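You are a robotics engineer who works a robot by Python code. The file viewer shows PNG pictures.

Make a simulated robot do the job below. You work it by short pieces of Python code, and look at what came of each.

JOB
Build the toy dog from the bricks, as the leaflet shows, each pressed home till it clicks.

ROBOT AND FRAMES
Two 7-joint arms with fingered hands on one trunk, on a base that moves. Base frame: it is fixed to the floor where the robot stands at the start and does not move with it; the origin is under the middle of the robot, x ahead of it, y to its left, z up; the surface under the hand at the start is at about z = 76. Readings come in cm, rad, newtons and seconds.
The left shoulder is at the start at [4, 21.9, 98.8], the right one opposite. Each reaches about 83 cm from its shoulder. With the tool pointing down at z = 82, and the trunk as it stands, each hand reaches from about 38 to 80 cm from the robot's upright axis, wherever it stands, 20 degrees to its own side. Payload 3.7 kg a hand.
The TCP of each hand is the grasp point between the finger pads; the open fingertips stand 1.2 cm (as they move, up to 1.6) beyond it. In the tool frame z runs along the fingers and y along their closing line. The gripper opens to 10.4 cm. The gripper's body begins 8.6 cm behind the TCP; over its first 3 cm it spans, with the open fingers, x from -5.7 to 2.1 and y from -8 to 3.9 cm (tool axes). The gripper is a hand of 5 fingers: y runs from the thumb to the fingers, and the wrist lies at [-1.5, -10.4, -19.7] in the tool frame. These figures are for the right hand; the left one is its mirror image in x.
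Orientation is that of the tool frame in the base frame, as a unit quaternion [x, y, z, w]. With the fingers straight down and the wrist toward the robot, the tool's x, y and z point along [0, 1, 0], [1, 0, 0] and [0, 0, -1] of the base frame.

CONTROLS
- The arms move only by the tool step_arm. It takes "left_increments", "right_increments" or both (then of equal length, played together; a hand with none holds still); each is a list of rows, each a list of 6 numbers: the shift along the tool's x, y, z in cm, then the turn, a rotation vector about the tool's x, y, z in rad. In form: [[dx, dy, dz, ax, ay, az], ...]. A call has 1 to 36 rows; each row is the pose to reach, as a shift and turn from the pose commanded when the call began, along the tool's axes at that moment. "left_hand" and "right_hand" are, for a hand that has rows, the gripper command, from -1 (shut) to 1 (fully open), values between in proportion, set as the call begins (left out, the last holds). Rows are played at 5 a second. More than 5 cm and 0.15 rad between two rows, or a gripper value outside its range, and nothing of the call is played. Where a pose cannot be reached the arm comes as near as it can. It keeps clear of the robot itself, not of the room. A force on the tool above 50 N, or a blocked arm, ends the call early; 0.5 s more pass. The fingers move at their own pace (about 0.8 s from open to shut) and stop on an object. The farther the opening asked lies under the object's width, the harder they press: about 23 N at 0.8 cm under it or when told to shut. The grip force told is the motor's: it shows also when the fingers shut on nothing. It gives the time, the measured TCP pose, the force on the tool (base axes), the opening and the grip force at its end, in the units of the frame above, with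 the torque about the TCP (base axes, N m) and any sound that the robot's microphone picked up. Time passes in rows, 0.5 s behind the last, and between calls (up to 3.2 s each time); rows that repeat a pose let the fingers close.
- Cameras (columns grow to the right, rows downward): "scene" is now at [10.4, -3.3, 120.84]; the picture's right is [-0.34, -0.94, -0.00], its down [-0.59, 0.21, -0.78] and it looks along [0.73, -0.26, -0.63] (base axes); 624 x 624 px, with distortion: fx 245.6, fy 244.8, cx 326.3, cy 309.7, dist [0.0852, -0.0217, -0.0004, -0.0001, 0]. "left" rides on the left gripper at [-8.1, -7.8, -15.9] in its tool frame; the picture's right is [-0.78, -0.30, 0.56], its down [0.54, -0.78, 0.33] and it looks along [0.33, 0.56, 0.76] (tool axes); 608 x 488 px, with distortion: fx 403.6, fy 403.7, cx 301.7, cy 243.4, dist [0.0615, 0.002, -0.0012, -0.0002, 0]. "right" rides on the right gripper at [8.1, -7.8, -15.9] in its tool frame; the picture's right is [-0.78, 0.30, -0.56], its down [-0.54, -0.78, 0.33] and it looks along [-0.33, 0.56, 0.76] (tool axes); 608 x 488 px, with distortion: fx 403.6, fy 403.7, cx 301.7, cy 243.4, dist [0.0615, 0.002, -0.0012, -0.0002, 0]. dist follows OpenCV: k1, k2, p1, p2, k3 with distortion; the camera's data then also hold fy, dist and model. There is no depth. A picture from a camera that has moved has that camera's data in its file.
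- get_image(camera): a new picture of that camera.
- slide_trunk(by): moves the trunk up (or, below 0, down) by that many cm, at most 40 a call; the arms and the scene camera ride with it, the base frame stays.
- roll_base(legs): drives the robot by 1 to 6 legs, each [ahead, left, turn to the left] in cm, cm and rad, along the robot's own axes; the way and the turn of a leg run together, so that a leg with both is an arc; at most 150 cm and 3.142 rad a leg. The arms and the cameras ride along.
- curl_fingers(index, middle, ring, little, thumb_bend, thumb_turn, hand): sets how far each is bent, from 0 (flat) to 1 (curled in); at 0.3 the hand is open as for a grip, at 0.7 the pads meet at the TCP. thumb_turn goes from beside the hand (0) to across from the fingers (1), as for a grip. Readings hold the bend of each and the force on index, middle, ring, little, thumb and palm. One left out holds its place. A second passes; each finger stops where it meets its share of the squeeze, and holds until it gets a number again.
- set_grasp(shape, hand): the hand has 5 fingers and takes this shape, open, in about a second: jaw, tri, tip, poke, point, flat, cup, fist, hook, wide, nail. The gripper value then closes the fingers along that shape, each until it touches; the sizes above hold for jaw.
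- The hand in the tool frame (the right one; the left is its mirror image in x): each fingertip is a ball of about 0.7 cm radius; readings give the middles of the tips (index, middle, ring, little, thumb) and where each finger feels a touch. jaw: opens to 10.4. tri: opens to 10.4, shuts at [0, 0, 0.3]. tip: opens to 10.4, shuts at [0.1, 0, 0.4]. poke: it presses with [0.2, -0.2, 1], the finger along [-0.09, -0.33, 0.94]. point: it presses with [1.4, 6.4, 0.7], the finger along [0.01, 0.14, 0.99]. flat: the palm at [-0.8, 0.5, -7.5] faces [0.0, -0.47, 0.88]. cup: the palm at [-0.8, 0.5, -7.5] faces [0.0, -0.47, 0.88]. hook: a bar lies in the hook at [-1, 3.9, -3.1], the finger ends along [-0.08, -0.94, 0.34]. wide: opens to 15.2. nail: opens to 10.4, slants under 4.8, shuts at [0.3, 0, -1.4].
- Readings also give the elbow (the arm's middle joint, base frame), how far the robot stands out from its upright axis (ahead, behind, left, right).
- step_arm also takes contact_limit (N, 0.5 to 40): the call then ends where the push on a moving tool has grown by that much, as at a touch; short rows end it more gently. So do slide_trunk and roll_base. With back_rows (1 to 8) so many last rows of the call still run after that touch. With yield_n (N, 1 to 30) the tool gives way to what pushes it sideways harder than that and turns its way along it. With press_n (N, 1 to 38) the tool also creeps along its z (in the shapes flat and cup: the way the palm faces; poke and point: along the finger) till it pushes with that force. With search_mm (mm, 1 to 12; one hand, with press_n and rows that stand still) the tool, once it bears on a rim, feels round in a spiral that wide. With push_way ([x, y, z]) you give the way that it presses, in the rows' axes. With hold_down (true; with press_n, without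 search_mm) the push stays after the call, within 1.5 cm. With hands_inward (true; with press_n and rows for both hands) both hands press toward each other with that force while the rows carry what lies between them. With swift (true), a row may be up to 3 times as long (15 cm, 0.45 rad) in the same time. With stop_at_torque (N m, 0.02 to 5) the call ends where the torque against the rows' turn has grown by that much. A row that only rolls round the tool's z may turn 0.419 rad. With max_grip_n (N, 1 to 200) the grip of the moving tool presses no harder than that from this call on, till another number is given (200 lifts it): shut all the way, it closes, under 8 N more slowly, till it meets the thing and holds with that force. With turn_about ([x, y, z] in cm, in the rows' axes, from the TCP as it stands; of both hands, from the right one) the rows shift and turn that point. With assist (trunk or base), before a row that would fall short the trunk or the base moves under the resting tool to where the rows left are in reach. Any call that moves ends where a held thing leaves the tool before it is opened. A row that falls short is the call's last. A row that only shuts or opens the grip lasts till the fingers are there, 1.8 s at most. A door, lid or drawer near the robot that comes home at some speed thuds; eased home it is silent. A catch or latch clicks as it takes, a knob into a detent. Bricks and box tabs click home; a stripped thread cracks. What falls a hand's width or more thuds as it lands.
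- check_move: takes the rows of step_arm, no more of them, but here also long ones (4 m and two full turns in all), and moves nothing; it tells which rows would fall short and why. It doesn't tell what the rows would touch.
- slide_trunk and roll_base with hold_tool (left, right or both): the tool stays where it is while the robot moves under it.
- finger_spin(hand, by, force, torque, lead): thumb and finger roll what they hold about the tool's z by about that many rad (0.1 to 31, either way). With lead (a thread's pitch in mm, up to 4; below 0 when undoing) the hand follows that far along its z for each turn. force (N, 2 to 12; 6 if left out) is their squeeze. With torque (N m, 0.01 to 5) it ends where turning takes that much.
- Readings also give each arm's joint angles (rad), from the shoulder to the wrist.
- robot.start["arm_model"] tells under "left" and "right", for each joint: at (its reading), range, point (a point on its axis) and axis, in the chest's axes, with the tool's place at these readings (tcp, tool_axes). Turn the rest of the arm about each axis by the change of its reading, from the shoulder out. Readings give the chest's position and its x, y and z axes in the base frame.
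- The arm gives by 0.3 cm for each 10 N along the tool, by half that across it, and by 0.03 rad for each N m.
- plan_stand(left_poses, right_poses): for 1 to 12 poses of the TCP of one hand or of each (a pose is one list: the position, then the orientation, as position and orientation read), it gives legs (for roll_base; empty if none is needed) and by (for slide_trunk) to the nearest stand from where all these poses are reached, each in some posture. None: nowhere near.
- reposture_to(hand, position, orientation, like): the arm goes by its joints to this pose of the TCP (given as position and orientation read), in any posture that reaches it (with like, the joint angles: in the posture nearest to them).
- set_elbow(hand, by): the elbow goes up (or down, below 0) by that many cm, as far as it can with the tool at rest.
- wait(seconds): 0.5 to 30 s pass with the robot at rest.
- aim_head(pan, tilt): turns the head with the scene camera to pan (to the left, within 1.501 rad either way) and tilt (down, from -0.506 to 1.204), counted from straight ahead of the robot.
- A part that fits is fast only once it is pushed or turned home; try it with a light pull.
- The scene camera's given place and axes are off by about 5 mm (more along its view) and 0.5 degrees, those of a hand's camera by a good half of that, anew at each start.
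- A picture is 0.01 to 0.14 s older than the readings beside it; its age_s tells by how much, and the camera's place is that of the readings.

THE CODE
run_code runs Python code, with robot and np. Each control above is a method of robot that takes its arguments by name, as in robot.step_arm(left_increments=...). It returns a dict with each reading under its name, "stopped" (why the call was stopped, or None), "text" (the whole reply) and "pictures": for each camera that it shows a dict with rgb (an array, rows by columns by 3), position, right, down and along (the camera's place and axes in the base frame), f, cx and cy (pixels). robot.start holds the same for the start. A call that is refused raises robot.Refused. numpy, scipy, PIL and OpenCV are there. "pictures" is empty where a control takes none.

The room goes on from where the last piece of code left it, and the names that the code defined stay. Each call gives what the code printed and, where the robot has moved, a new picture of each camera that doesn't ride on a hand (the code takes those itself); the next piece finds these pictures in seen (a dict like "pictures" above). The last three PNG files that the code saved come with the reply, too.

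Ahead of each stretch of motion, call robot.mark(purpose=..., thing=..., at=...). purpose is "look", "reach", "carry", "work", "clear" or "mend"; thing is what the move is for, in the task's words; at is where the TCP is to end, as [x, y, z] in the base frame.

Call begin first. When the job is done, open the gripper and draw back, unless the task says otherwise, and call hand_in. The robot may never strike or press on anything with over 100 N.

Request:
begin()

```text
The code runs in /workdir/runs/start0.
time: 0.0
left_position: [48.46, -7.89, 98.71]
left_orientation: [0.708, 0.707, 0.0, 0.0]
left_wrist_force: [0.0, 0.7, -0.8]
left_torque: [0.01, 0.0, 0.02]
left_gripper_width: 10.35
left_gripper_force: 0.0
left_shape: jaw
left_bend: [0.3, 0.3, 0.3, 0.3, 0.3, 0.97]
left_finger forces: [0.0, 0.1, 0.0, 0.0, 0.0, 0.0]
left_fingertips: [[-0.55, 5.8, 0.38], [1.11, 5.99, 0.33], [2.81, 6.02, 0.03], [4.3, 5.67, -1.85], [0.1, -5.86, 0.19]]
left_joint angles: [2.08, 0.072, -1.548, 1.45, -1.707, 1.566, -1.763]
left_elbow: [32.03, 22.01, 114.22]
right_position: [32.28, -47.31, 98.96]
right_orientation: [0.707, 0.707, 0.001, -0.001]
right_wrist_force: [-0.7, 1.0, 0.4]
right_torque: [0.02, 0.04, 0.01]
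right_gripper_width: 10.34
right_gripper_force: 0.0
right_shape: jaw
right_bend: [0.3, 0.3, 0.3, 0.3, 0.3, 0.97]
right_finger forces: [0.1, 0.0, 0.1, 0.0, 0.0, 0.1]
right_fingertips: [[0.55, 5.82, 0.32], [-1.15, 5.93, 0.39], [-2.82, 5.9, -0.05], [-4.32, 5.67, -1.85], [0.05, -5.89, 0.15]]
right_joint angles: [0.098, 1.393, 0.855, 1.944, 1.534, -1.904, 0.25]
right_elbow: [5.43, -53.72, 94.8]
trunk travel left (down, up): [-22.5, 24.6]
robot x, y, heading: [0.27, -0.04, -0.001]
stands out: [56.1, 42.8, 28.0, 59.8]
chest position: [0.08, -0.14, 98.69]
chest axes: [[1.0, 0.0, -0.0006], [0.0, 1.0, 0.0024], [0.0006, -0.0024, 1.0]]
head pan, tilt: [-0.347, 0.675]
at 0 s; pictures: scene
```

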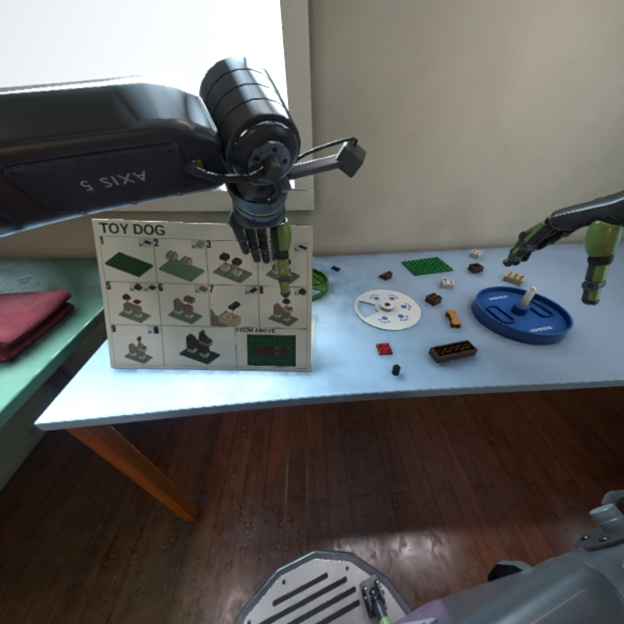

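```python
import numpy as np, cv2
from PIL import Image
print(robot.start.keys())
print(robot.start['arm_model'])
def save(im,name,scale=1,crop=None):
    if crop is not None:
        x0,y0,x1,y1=crop; im=im[y0:y1,x0:x1]
    if scale!=1: im=cv2.resize(im,None,fx=scale,fy=scale,interpolation=cv2.INTER_CUBIC)
    Image.fromarray(im).save(name)
P={}
for c in ['scene','left','right']:
    r=robot.get_image(camera=c); P[c]=r['pictures'][c]
    print({k:v for k,v in P[c].items() if k!='rgb'})
save(P['scene']['rgb'],'a.png',5,(85,205,325,385))
save(P['left']['rgb'],'b.png',2)
save(P['right']['rgb'],'c.png',2)
```

```text
dict_keys(['stopped', 'text', 'time', 'left_position', 'left_orientation', 'left_wrist_force', 'left_torque', 'left_gripper_width', 'left_gripper_force', 'left_shape', 'left_bend', 'left_finger forces', 'left_fingertips', 'left_joint angles', 'left_elbow', 'right_position', 'right_orientation', 'right_wrist_force', 'right_torque', 'right_gripper_width', 'right_gripper_force', 'right_shape', 'right_bend', 'right_finger forces', 'right_fingertips', 'right_joint angles', 'right_elbow', 'trunk travel left (down, up)', 'robot x, y, heading', 'stands out', 'chest position', 'chest axes', 'head pan, tilt', 'pictures', 'arm_model'])
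{'left': {'at': [2.07973, 0.07191, -1.54846, 1.45107, -1.70746, 1.56539, -1.76278], 'range': [[-1.15192, 2.96706], [-0.40143, 2.56563], [-2.56563, 2.56563], [0.03491, 2.51327], [-2.86234, 2.86234], [-2.00713, 2.00713], [-3.00197, 3.00197]], 'point': [[3.94, 15.3, 0.02], [3.94, 22.16, 0.01], [12.23, 22.85, 4.64], [31.66, 22.48, 15.55], [34.84, 13.67, 17.58], [37.93, -5.87, 19.86], [41.25, -5.89, 15.47]], 'axis': [[0.0, -1.0, 0.0024], [-0.4878, 0.0021, 0.8729], [-0.8707, -0.073, -0.4864], [0.4891, -0.0244, -0.8719], [-0.1555, 0.9812, -0.1147], [0.7836, 0.1932, 0.5905], [-0.6023, 0.0034, 0.7982]], 'slides': [False, False, False, False, False, False, False], 'tcp': [48.39, -7.45, 0.15], 'tool_axes': [[0.0, 1.0, -0.0042], [1.0, 0.0, 0.0007], [0.0007, -0.0042, -1.0]]}, 'right': {'at': [0.09826, 1.39277, 0.85504, 1.9443, 1.5338, -1.90485, 0.24958], 'range': [[-1.15192, 2.96706], [-0.40143, 2.56563], [-2.56563, 2.56563], [0.03491, 2.51327], [-2.86234, 2.86234], [-2.00713, 2.00713], [-3.00197, 3.00197]], 'point': [[3.94, -14.82, 0.1], [3.94, -21.67, 0.11], [4.11, -31.04, -1.54], [5.66, -53.17, -3.79], [11.11, -52.88, 4.08], [21.73, -48.17, 20.25], [25.04, -48.18, 15.86]], 'axis': [[0.0, -1.0, 0.0024], [-0.9951, -0.0002, -0.0986], [0.0175, -0.9846, -0.1738], [-0.8146, -0.1148, 0.5685], [0.5334, 0.2367, 0.8121], [0.1976, -0.9684, 0.1525], [0.6022, -0.0028, -0.7984]], 'slides': [False, False, False, False, False, False, False], 'tcp': [32.18, -46.74, 0.52], 'tool_axes': [[-0.0004, 1.0, -0.0039], [1.0, 0.0004, 0.0004], [0.0004, -0.0039, -1.0]]}}
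{'position': array([ 10.4 ,  -3.3 , 120.84]), 'right': array([-0.3397, -0.9405, -0.0021]), 'down': array([-0.5885,  0.2143, -0.7796]), 'along': array([ 0.7337, -0.2636, -0.6263]), 'f': 245.6, 'cx': 326.3, 'cy': 309.7, 'fy': 244.8, 'dist': array([ 0.0852, -0.0217, -0.0004, -0.0001,  0.    ]), 'model': 'radial', 'age_s': 0.031}
{'position': array([ 40.7 , -16.09, 114.75]), 'right': array([-0.2973, -0.7752, -0.5573]), 'down': array([-0.7769,  0.5358, -0.3308]), 'along': array([ 0.555 ,  0.3345, -0.7616]), 'f': 403.6, 'cx': 301.7, 'cy': 243.4, 'fy': 403.7, 'dist': array([ 0.0615,  0.002 , -0.0012, -0.0002,  0.    ]), 'model': 'radial', 'age_s': 0.046}
{'position': array([ 24.48, -39.  , 114.85]), 'right': array([ 0.2963, -0.7763,  0.5565]), 'down': array([-0.7776, -0.5343, -0.3313]), 'along': array([ 0.5545, -0.3346, -0.762 ]), 'f': 403.6, 'cx': 301.7, 'cy': 243.4, 'fy': 403.7, 'dist': array([ 0.0615,  0.002 , -0.0012, -0.0002,  0.    ]), 'model': 'radial', 'age_s': 0.018}
at 0 s; pictures: a.png, b.png, c.png
```

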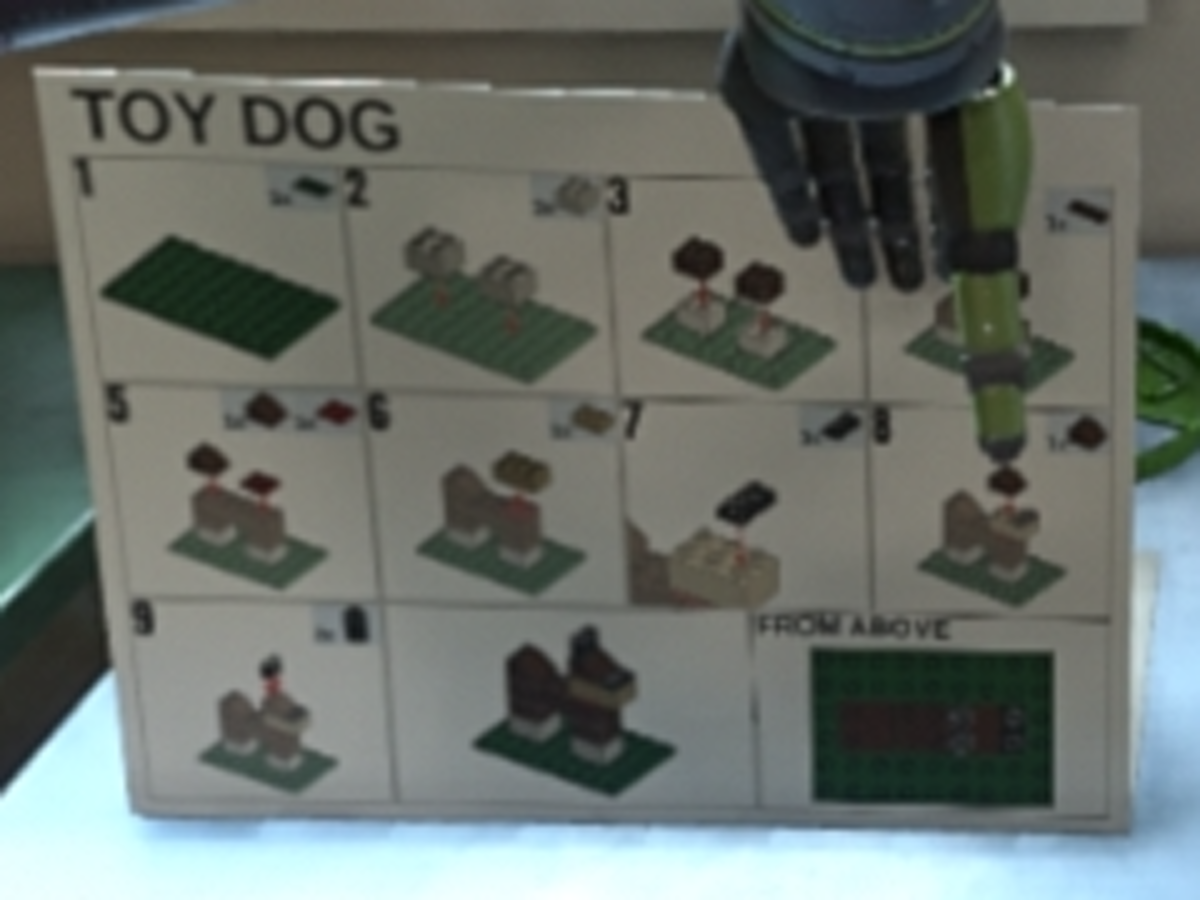

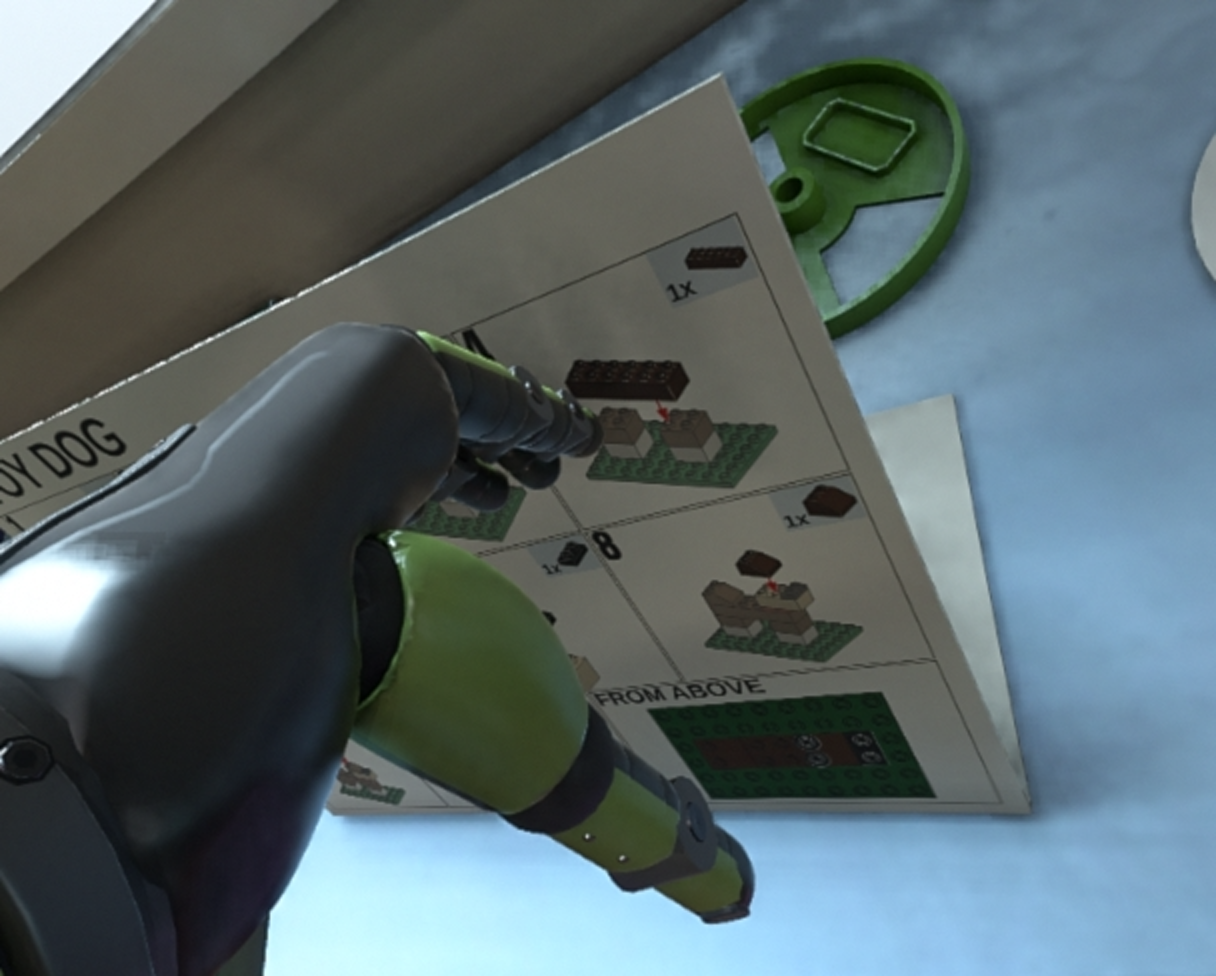

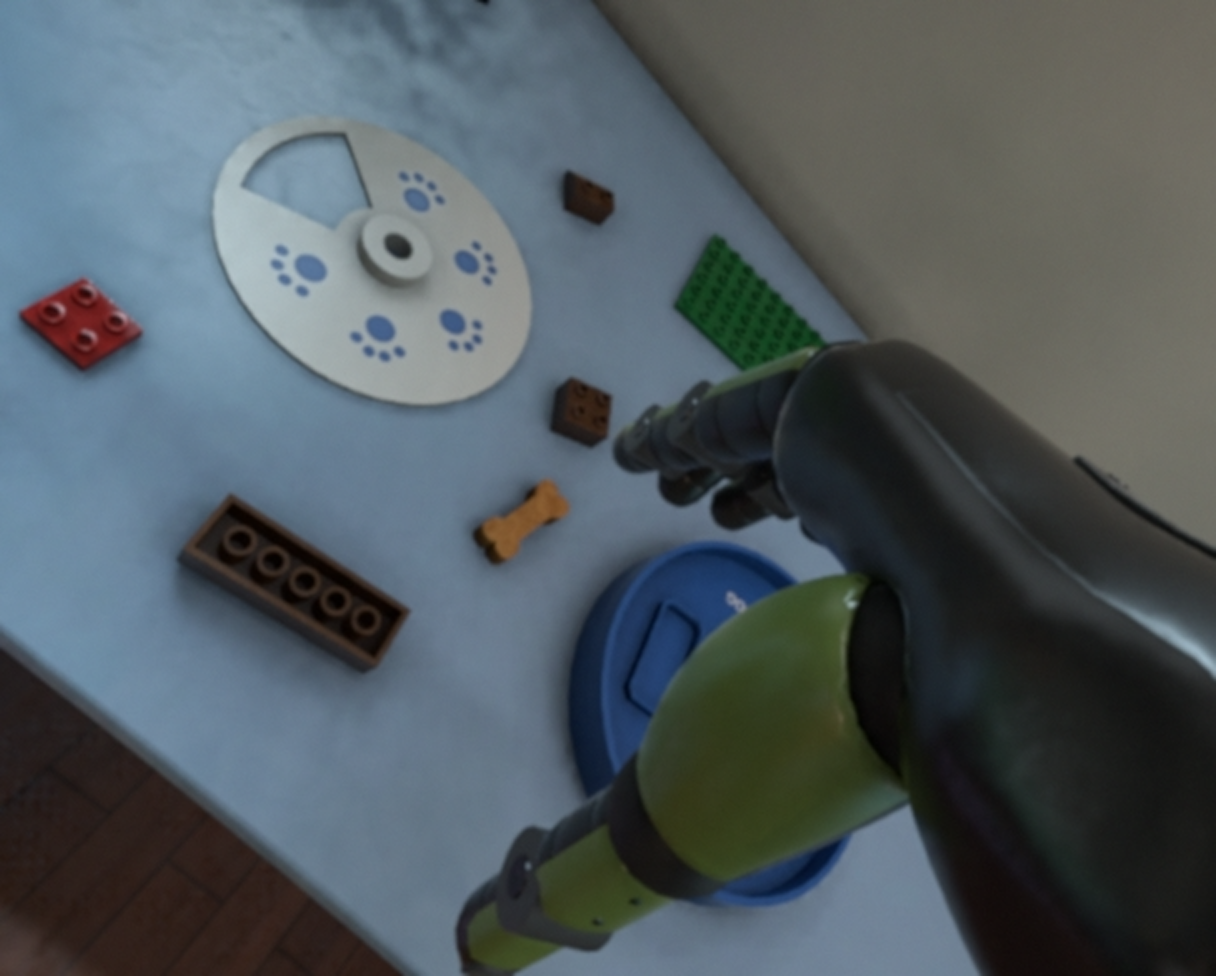

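```python
ims=[robot.get_image(camera='scene')['pictures']['scene']['rgb'].astype(float) for i in range(6)]
S0=np.mean(ims,0).astype(np.uint8)
save(S0,'a.png',5,(315,235,595,395))
def ray(p,uv):
    K=np.array([[p['f'],0,p['cx']],[0,p['fy'],p['cy']],[0,0,1]])
    n=cv2.undistortPointsIter(np.array(uv,float).reshape(-1,1,2),K,np.array(p['dist'],float),None,None,(3,50,1e-10)).reshape(-1,2)
    d=n[:,0:1]*p['right']+n[:,1:2]*p['down']+p['along']
    return d/np.linalg.norm(d,axis=1,keepdims=True)
def onz(p,uv,z):
    d=ray(p,uv); t=(z-p['position'][2])/d[:,2]
    return p['position']+d*t[:,None]
def proj(p,X):
    X=np.array(X,float).reshape(-1,3)-p['position']
    c=np.stack([X@p['right'],X@p['down'],X@p['along']],1)
    K=np.array([[p['f'],0,p['cx']],[0,p['fy'],p['cy']],[0,0,1]])
    uv,_=cv2.projectPoints(c,np.zeros(3),np.zeros(3),K,np.array(p['dist'],float))
    return uv.reshape(-1,2)
np.set_printoptions(precision=2,suppress=True,linewidth=160)
pts={'plate':(428,266),'red':(384,349),'long':(453,351),'black1':(396,370),'black2':(335,268),'slope':(386,275),'w1':(476,254),'w2':(447,283),'b1':(476,268),'b2':(433,298),'tan':(514,278),'bone':(453,319),'disc':(388,309),'blue':(523,312),'leafBL':(112,368),'leafBR':(311,371),'tableFL':(35,425),'tableF':(620,383)}
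for k,v in pts.items(): print(k,onz(P['scene'],v,76.5))
```

```text
plate [[ 73.59 -65.22  76.5 ]]
red [[ 43.49 -29.8   76.5 ]]
long [[ 37.67 -44.52  76.5 ]]
black1 [[ 37.27 -29.1   76.5 ]]
black2 [[ 84.16 -33.21  76.5 ]]
slope [[ 73.39 -47.97  76.5 ]]
w1 [[ 74.9  -87.71  76.5 ]]
w2 [[ 61.98 -63.61  76.5 ]]
b1 [[ 66.41 -79.43  76.5 ]]
b2 [[ 56.65 -54.07  76.5 ]]
tan [[ 56.94 -85.22  76.5 ]]
bone [[ 46.87 -52.68  76.5 ]]
disc [[ 56.57 -38.74  76.5 ]]
blue [[ 43.02 -72.01  76.5 ]]
leafBL [[59.21 28.   76.5 ]]
leafBR [[ 43.27 -11.51  76.5 ]]
tableFL [[49.44 36.48 76.5 ]]
tableF [[ 20.41 -68.84  76.5 ]]
at 0 s; pictures: a.png
```

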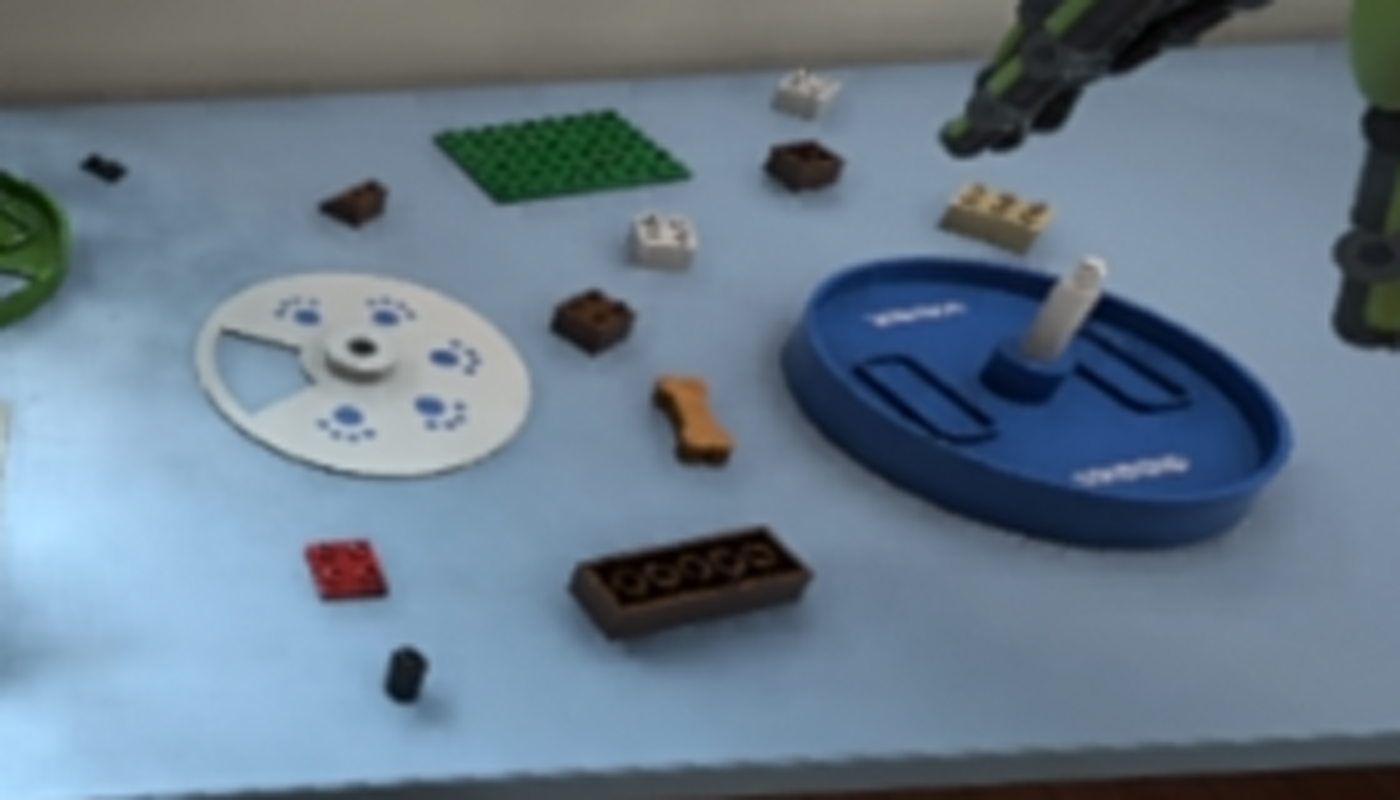

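```python
robot.mark(purpose='look',thing='bricks',at=[32.3,-47.3,99])
r=robot.aim_head(pan=-0.95,tilt=0.55)
print(r['text'])
def shot(c,n=4):
    ps=[robot.get_image(camera=c)['pictures'][c] for i in range(n)]
    p=dict(ps[-1]); p['rgb']=np.mean([q['rgb'].astype(float) for q in ps],0).round().astype(np.uint8)
    return p
S1=shot('scene')
save(S1['rgb'],'a.png',3,(130,200,624,480))
```

```text
time: 1.4
left_position: [48.45, -7.87, 98.72]
left_orientation: [0.708, 0.707, 0.0, -0.002]
left_wrist_force: [-0.6, 0.1, 0.5]
left_torque: [0.02, -0.04, 0.02]
left_gripper_width: 10.35
left_gripper_force: 0.1
left_shape: jaw
left_bend: [0.3, 0.3, 0.3, 0.3, 0.3, 0.97]
left_finger forces: [0.0, 0.1, 0.0, 0.1, 0.2, 0.0]
left_fingertips: [[-0.55, 5.8, 0.38], [1.11, 5.99, 0.33], [2.81, 6.02, 0.03], [4.3, 5.67, -1.85], [0.1, -5.86, 0.19]]
left_joint angles: [2.08, 0.072, -1.548, 1.45, -1.707, 1.566, -1.765]
left_elbow: [32.03, 22.01, 114.22]
right_position: [32.27, -47.29, 98.93]
right_orientation: [0.707, 0.707, 0.0, -0.001]
right_wrist_force: [0.2, 0.1, 0.3]
right_torque: [-0.03, 0.0, 0.01]
right_gripper_width: 10.34
right_gripper_force: 0.1
right_shape: jaw
right_bend: [0.3, 0.3, 0.3, 0.3, 0.3, 0.97]
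right_finger forces: [0.1, 0.0, 0.0, 0.0, 0.0, 0.0]
right_fingertips: [[0.55, 5.82, 0.32], [-1.15, 5.93, 0.39], [-2.82, 5.9, -0.05], [-4.32, 5.67, -1.85], [0.05, -5.89, 0.15]]
right_joint angles: [0.098, 1.393, 0.855, 1.944, 1.534, -1.904, 0.251]
right_elbow: [5.43, -53.72, 94.8]
trunk travel left (down, up): [-22.5, 24.6]
robot x, y, heading: [0.27, -0.04, -0.001]
stands out: [56.1, 42.8, 28.0, 59.8]
chest position: [0.07, -0.14, 98.69]
chest axes: [[1.0, 0.0, -0.0006], [0.0, 1.0, 0.0025], [0.0006, -0.0025, 1.0]]
head pan, tilt: [-0.948, 0.552]
at 1 s; pictures: scene, a.png
```

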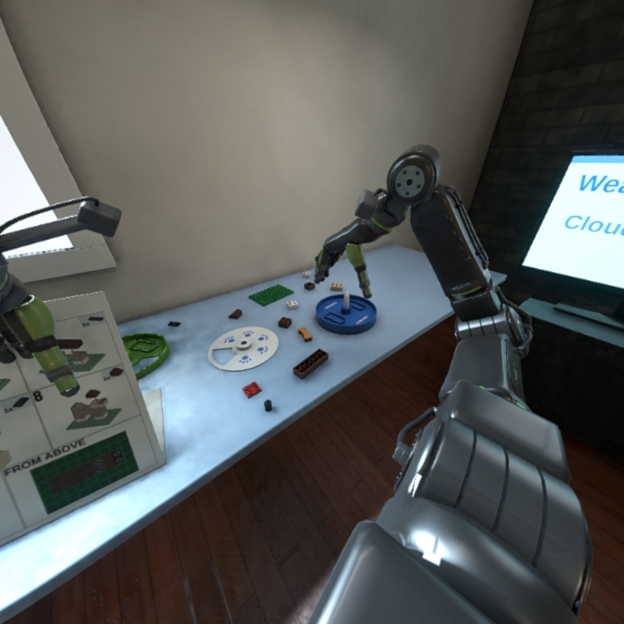

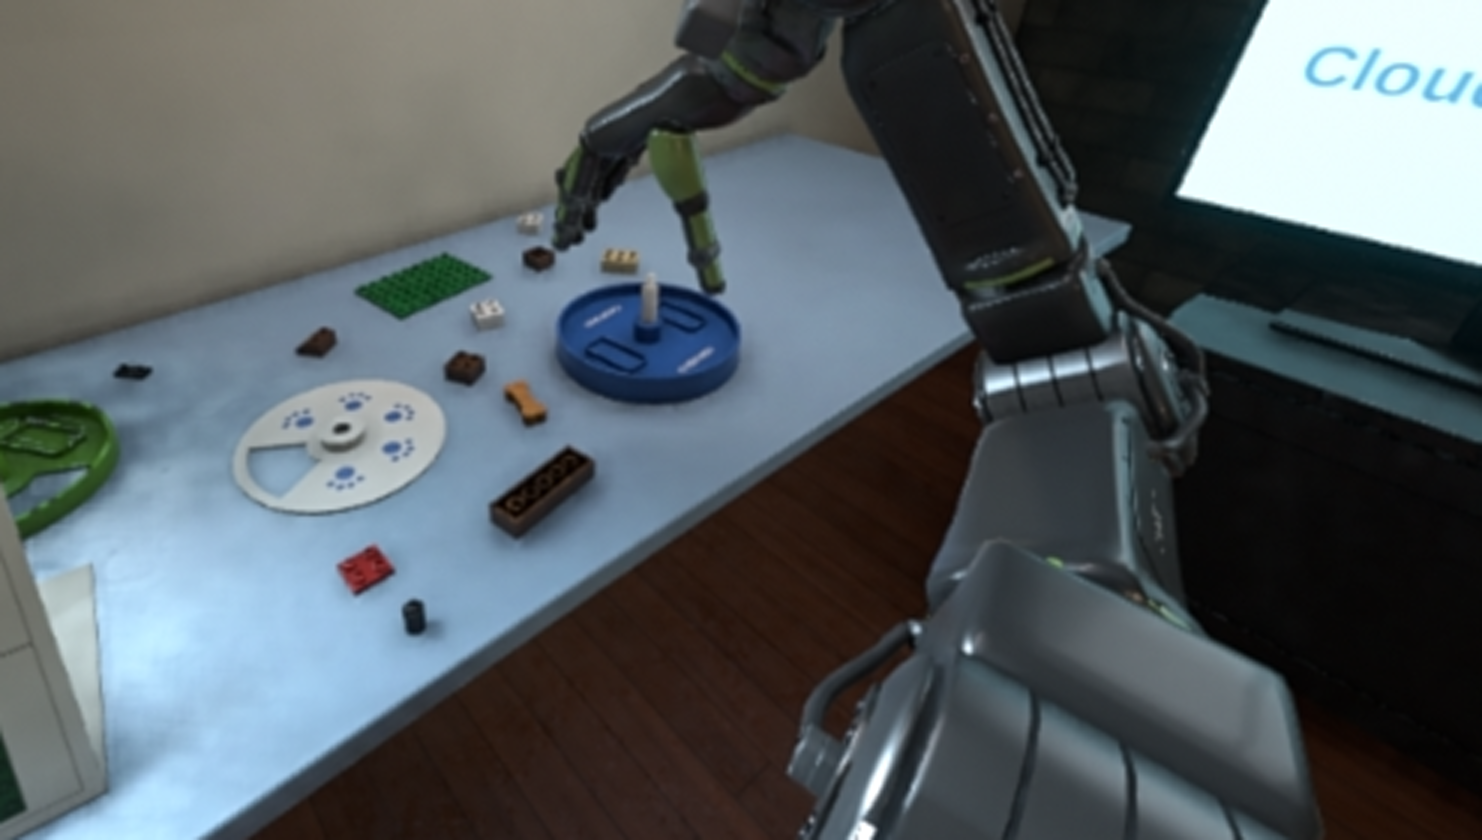

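```python
def tri(obs):
    A=np.zeros((3,3));b=np.zeros(3)
    for p,uv in obs:
        d=ray(p,uv)[0];M=np.eye(3)-np.outer(d,d);A+=M;b+=M@p['position']
    X=np.linalg.solve(A,b)
    return X,[float(np.linalg.norm(proj(p,X)[0]-np.array(uv))) for p,uv in obs]
P['scene']['rgb']=S0
L0=shot('left');R0=shot('right')
print('TR',tri([(P['scene'],(85+1138/5-.5,205+105/5-.5)),(L0,(722/2-.5,75/2-.5))]))
print('BR',tri([(P['scene'],(85+1130/5-.5,205+832/5-.5)),(L0,(1030/2-.5,813/2-.5))]))
print('BL',tri([(P['scene'],(85+133/5-.5,205+812/5-.5)),(L0,(330/2-.5,812/2-.5))]))
print('disc',tri([(P['scene'],(315+362/5-.5,235+347/5-.5)),(R0,(398/2-.5,246/2-.5))]))
print('red',tri([(P['scene'],(315+345/5-.5,235+567/5-.5)),(R0,(82/2-.5,320/2-.5))]))
print('long c',tri([(P['scene'],(315+612/5-.5,235+615/5-.5)),(R0,(180/2-.5,555/2-.5))]))
print('plate c',tri([(P['scene'],(315+500/5-.5,235+202/5-.5)),(R0,(675/2-.5,307/2-.5))]))
print('plate c',tri([(P['scene'],(315+433/5-.5,235+137/5-.5)),(R0,(717/2-.5,237/2-.5))]))
print(onz(R0,[(231/2,495/2),(180/2,555/2),(374/2,662/2),(410/2,611/2)],78.2))
print(onz(R0,[(83/2,278/2),(21/2,313/2),(84/2,368/2),(143/2,329/2)],76.6))
print(onz(P['scene'],[(315+x/5-.5,235+y/5-.5) for x,y in [(433,137),(500,202),(691,176),(612,112)]],76.4))
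save(R0['rgb'],'a.png',6,(250,60,430,240))
save(R0['rgb'],'b.png',5,(0,120,230,350))
```

```text
TR (array([ 55.51, -16.75, 103.72]), [0.447190089272329, 2.064772273652379])
BR (array([ 43.78, -11.37,  76.01]), [0.7184057912941154, 2.301066618940154])
BL (array([59.82, 28.33, 76.13]), [0.9369777900335508, 1.3063920676949032])
disc (array([ 56.54, -38.03,  78.52]), [0.12878641726073164, 0.3257113639869163])
red (array([ 43.39, -29.51,  77.11]), [0.055227162102745926, 0.15719598731818046])
long c (array([ 35.97, -38.15,  78.45]), [0.5332251471048185, 1.2817682028504551])
plate c (array([ 67.99, -55.28,  77.93]), [0.1611433179918148, 0.3869969800386949])
plate c (array([ 77.95, -56.7 ,  77.56]), [0.2093965430605847, 0.513639886364764])
[[ 39.26 -38.47  78.2 ]
 [ 35.92 -38.23  78.2 ]
 [ 35.68 -47.49  78.2 ]
 [ 38.59 -47.91  78.2 ]]
[[ 45.45 -28.32  76.6 ]
 [ 42.47 -27.71  76.6 ]
 [ 41.71 -30.74  76.6 ]
 [ 44.83 -31.36  76.6 ]]
[[ 79.9  -58.2   76.4 ]
 [ 70.14 -57.17  76.4 ]
 [ 68.44 -71.48  76.4 ]
 [ 78.46 -72.94  76.4 ]]
at 1 s; pictures: a.png, b.png
```

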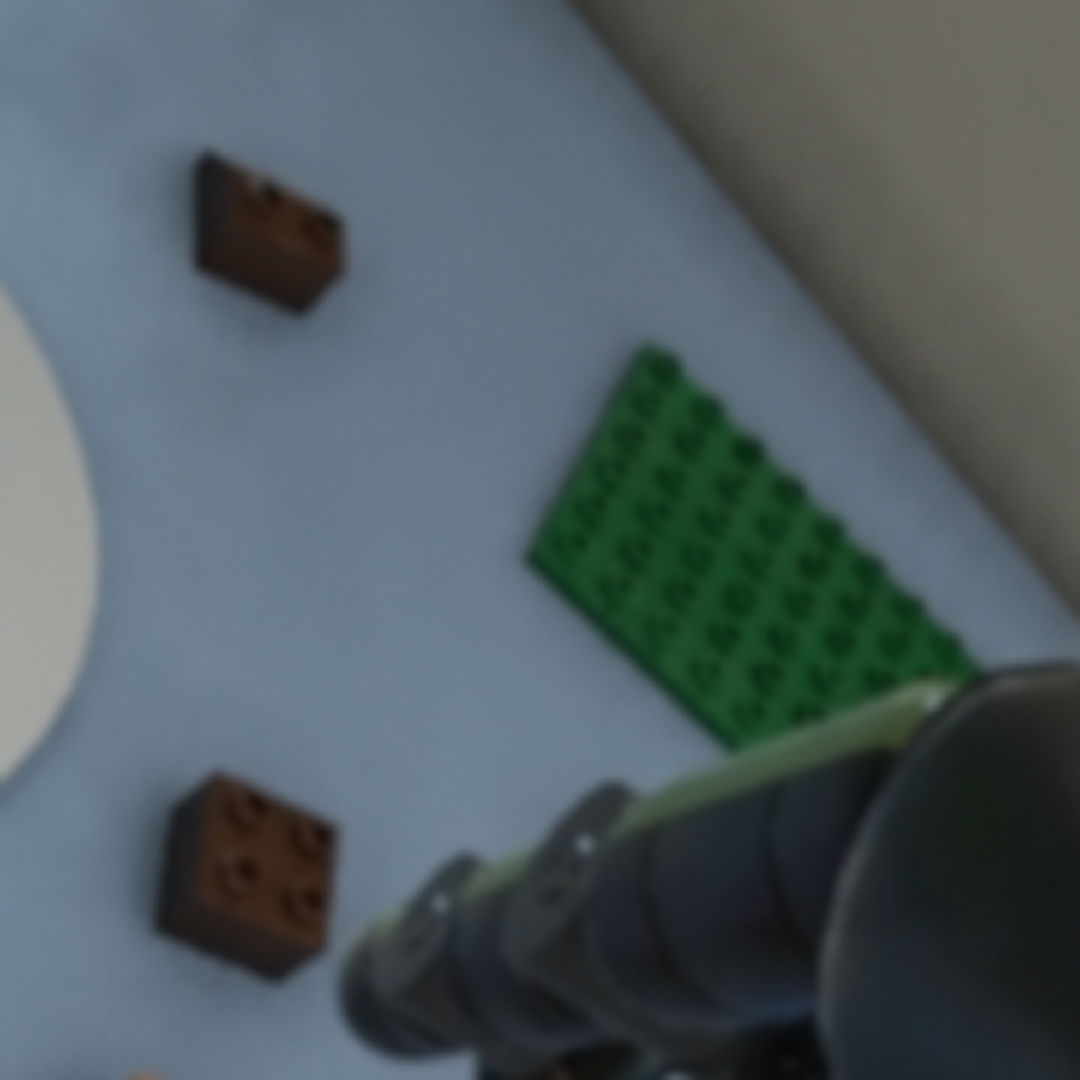

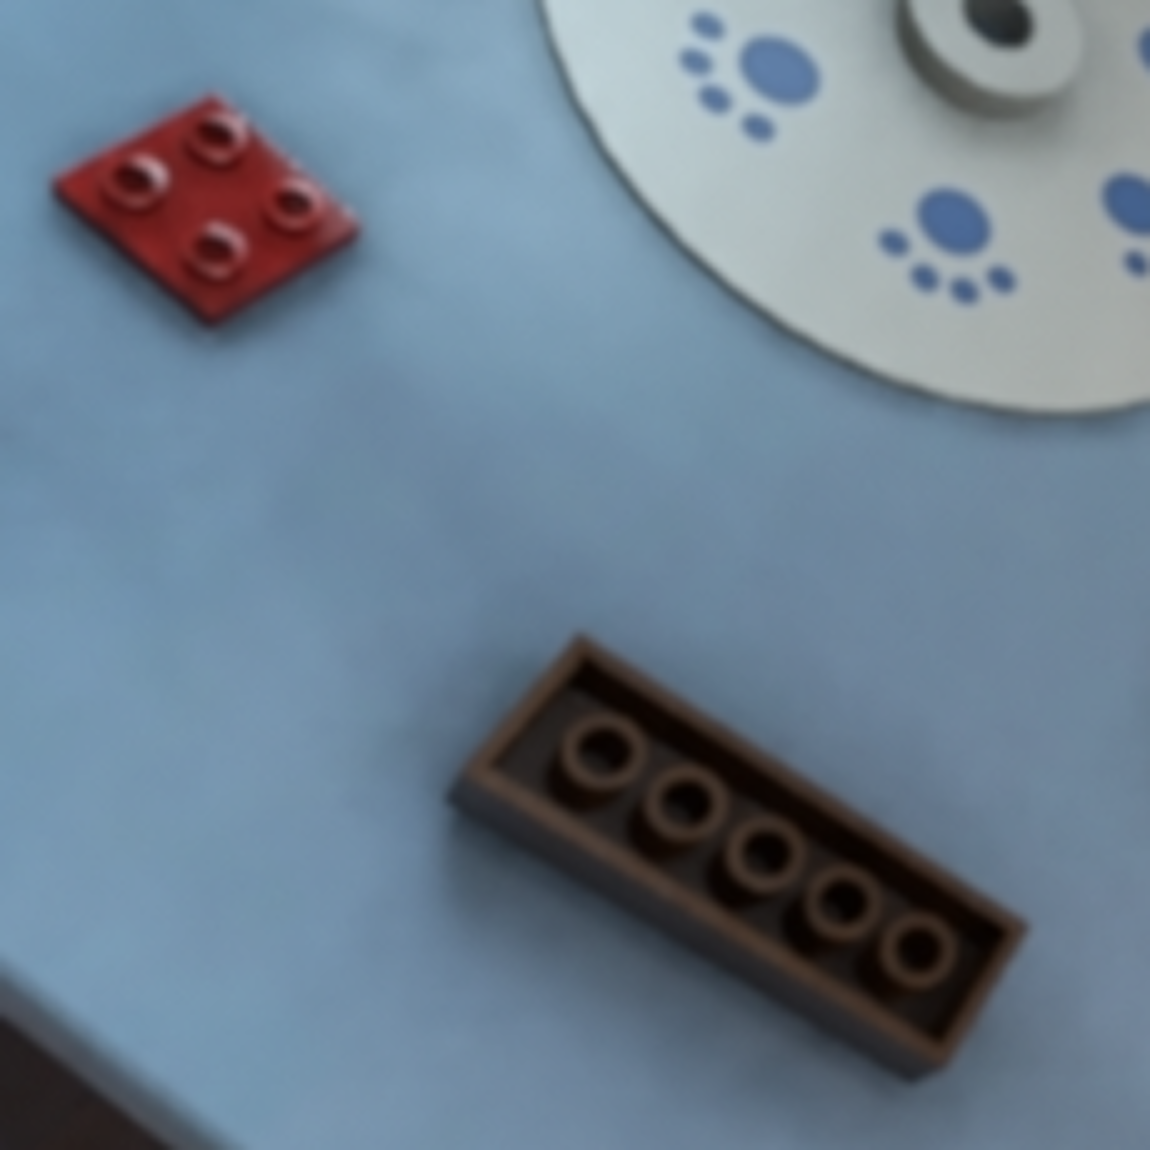

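```python
BL=np.array([59.82,28.33,76.1]);BR=np.array([43.78,-11.37,76.05]);TR=np.array([55.51,-16.75,103.72])
eu=(BR-BL)/np.linalg.norm(BR-BL); ev=BR-TR; ev-=eu*(ev@eu); Hh=np.linalg.norm(ev); ev/=Hh; Wl=np.linalg.norm(BR-BL)
TL=BL-ev*Hh; nl=np.cross(ev,eu); print(Wl,Hh,nl)
def rect(p,O,a,b,u0,u1,v0,v1,res,gain=1.0,gamma=1.0):
    us=np.arange(u0,u1,1/res);vs=np.arange(v0,v1,1/res)
    U,V=np.meshgrid(us,vs)
    X=O+U[...,None]*a+V[...,None]*b
    uv=proj(p,X.reshape(-1,3)).reshape(U.shape+(2,)).astype(np.float32)
    im=cv2.remap(p['rgb'],uv[...,0],uv[...,1],cv2.INTER_CUBIC)
    return np.clip(((im/255.)**gamma)*gain*255,0,255).astype(np.uint8)
L0=shot('left',10)
save(rect(L0,TL,eu,ev,24,43.5,2,31,45,1.4,0.7),'a.png')
```

```text
42.817917978341725 30.526228528242775 [-0.84  0.34  0.42]
at 1 s; pictures: a.png
```

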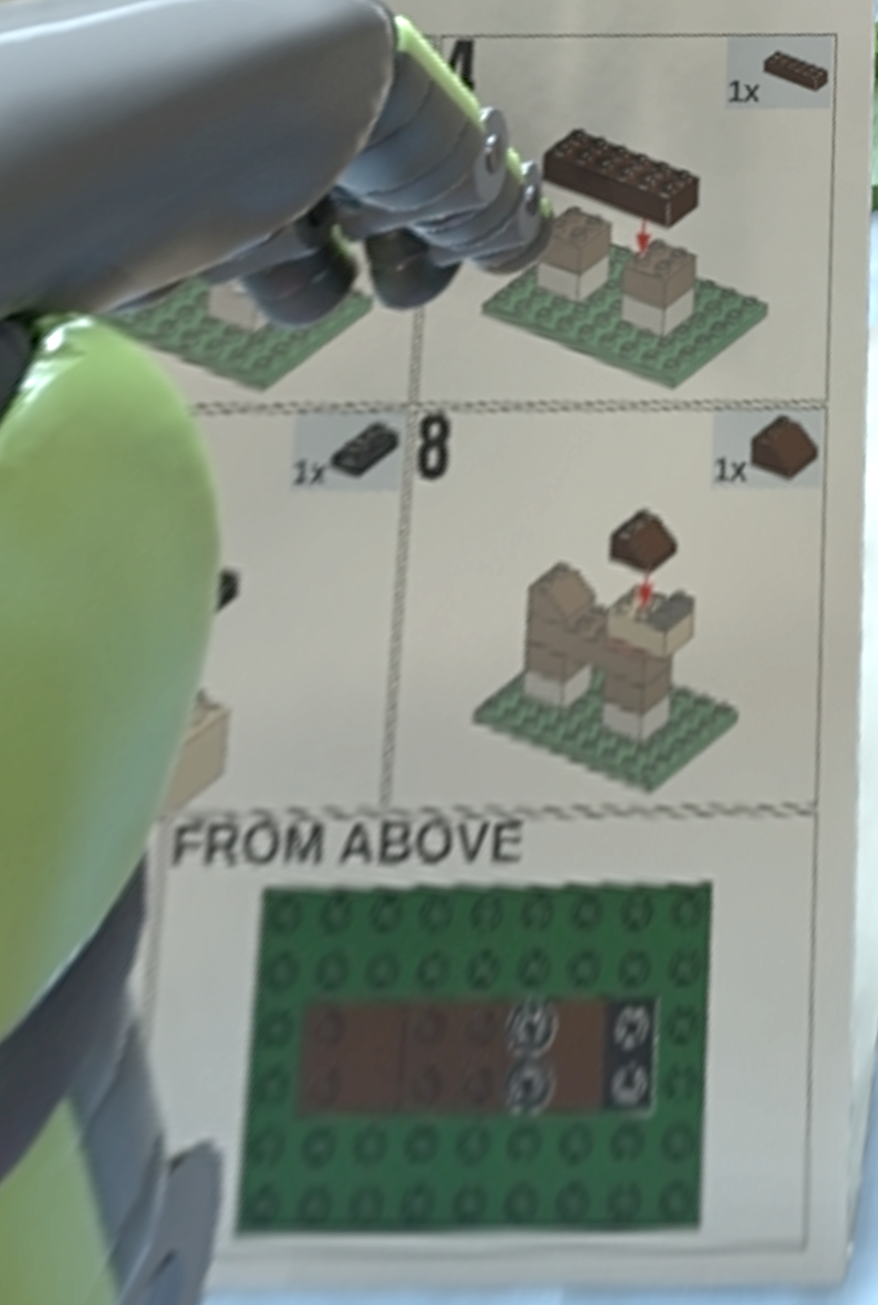

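```python
im=rect(P['scene'],TL,eu,ev,-1,43.5,-1,31,30,1.4,0.8)
bl=cv2.GaussianBlur(im.astype(float),(0,0),7); im2=np.clip(im+1.2*(im-bl),0,255).astype(np.uint8)
save(im2,'a.png')
for z in (0,15,25,35): print(z,onz(P['scene'],[(325,551),(240,615),(410,610),(195,521)],z).tolist())
print(onz(P['scene'],[(70,430),(110,426)],73))
print('back edge',onz(P['scene'],[(330,256),(500,246),(600,243)],76))
print('front edge',onz(P['scene'],[(36,425),(200,410),(400,394),(620,381)],76))
print('S1',onz(S1,[(130+795/3,200+135/3),(130+1131/3,200+228/3)],76))
save(S1['rgb'],'b.png',10,(225,260,355,340))
```

```text
0 [[27.037111822301632, -8.571319252890827, 0.0], [23.26122095034591, 19.731923715046932, 0.0], [6.789336481633878, -28.577326076984033, 0.0], [51.1767795221758, 33.66007224462231, 0.0]]
15 [[24.9719291234062, -7.916984688232084, 15.0], [21.664743672497607, 16.8729460940133, 15.0], [7.237532052434042, -25.439624230287897, 15.0], [46.11511374236252, 29.072178470463637, 15.0]]
25 [[23.595140657475905, -7.480761645126256, 25.0], [20.60042548726541, 14.966961013324212, 25.0], [7.536329099634152, -23.347822999157145, 25.0], [42.740669889153665, 26.01358262102452, 25.0]]
35 [[22.218352191545616, -7.0445386020204275, 35.0], [19.53610730203321, 13.060975932635124, 35.0], [7.835126146834261, -21.25602176802639, 35.0], [39.36622603594481, 22.954986771585396, 35.0]]
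[[49.07 33.33 73.  ]
 [47.31 26.89 73.  ]]
back edge [[  94.68  -35.21   76.  ]
 [  77.74 -102.55   76.  ]
 [  65.58 -138.64   76.  ]]
front edge [[ 49.82  36.77  76.  ]
 [ 42.48  10.64  76.  ]
 [ 32.23 -26.88  76.  ]
 [ 20.83 -70.13  76.  ]]
S1 [[  60.59 -153.48   76.  ]
 [   3.13 -136.67   76.  ]]
at 1 s; pictures: a.png, b.png
```

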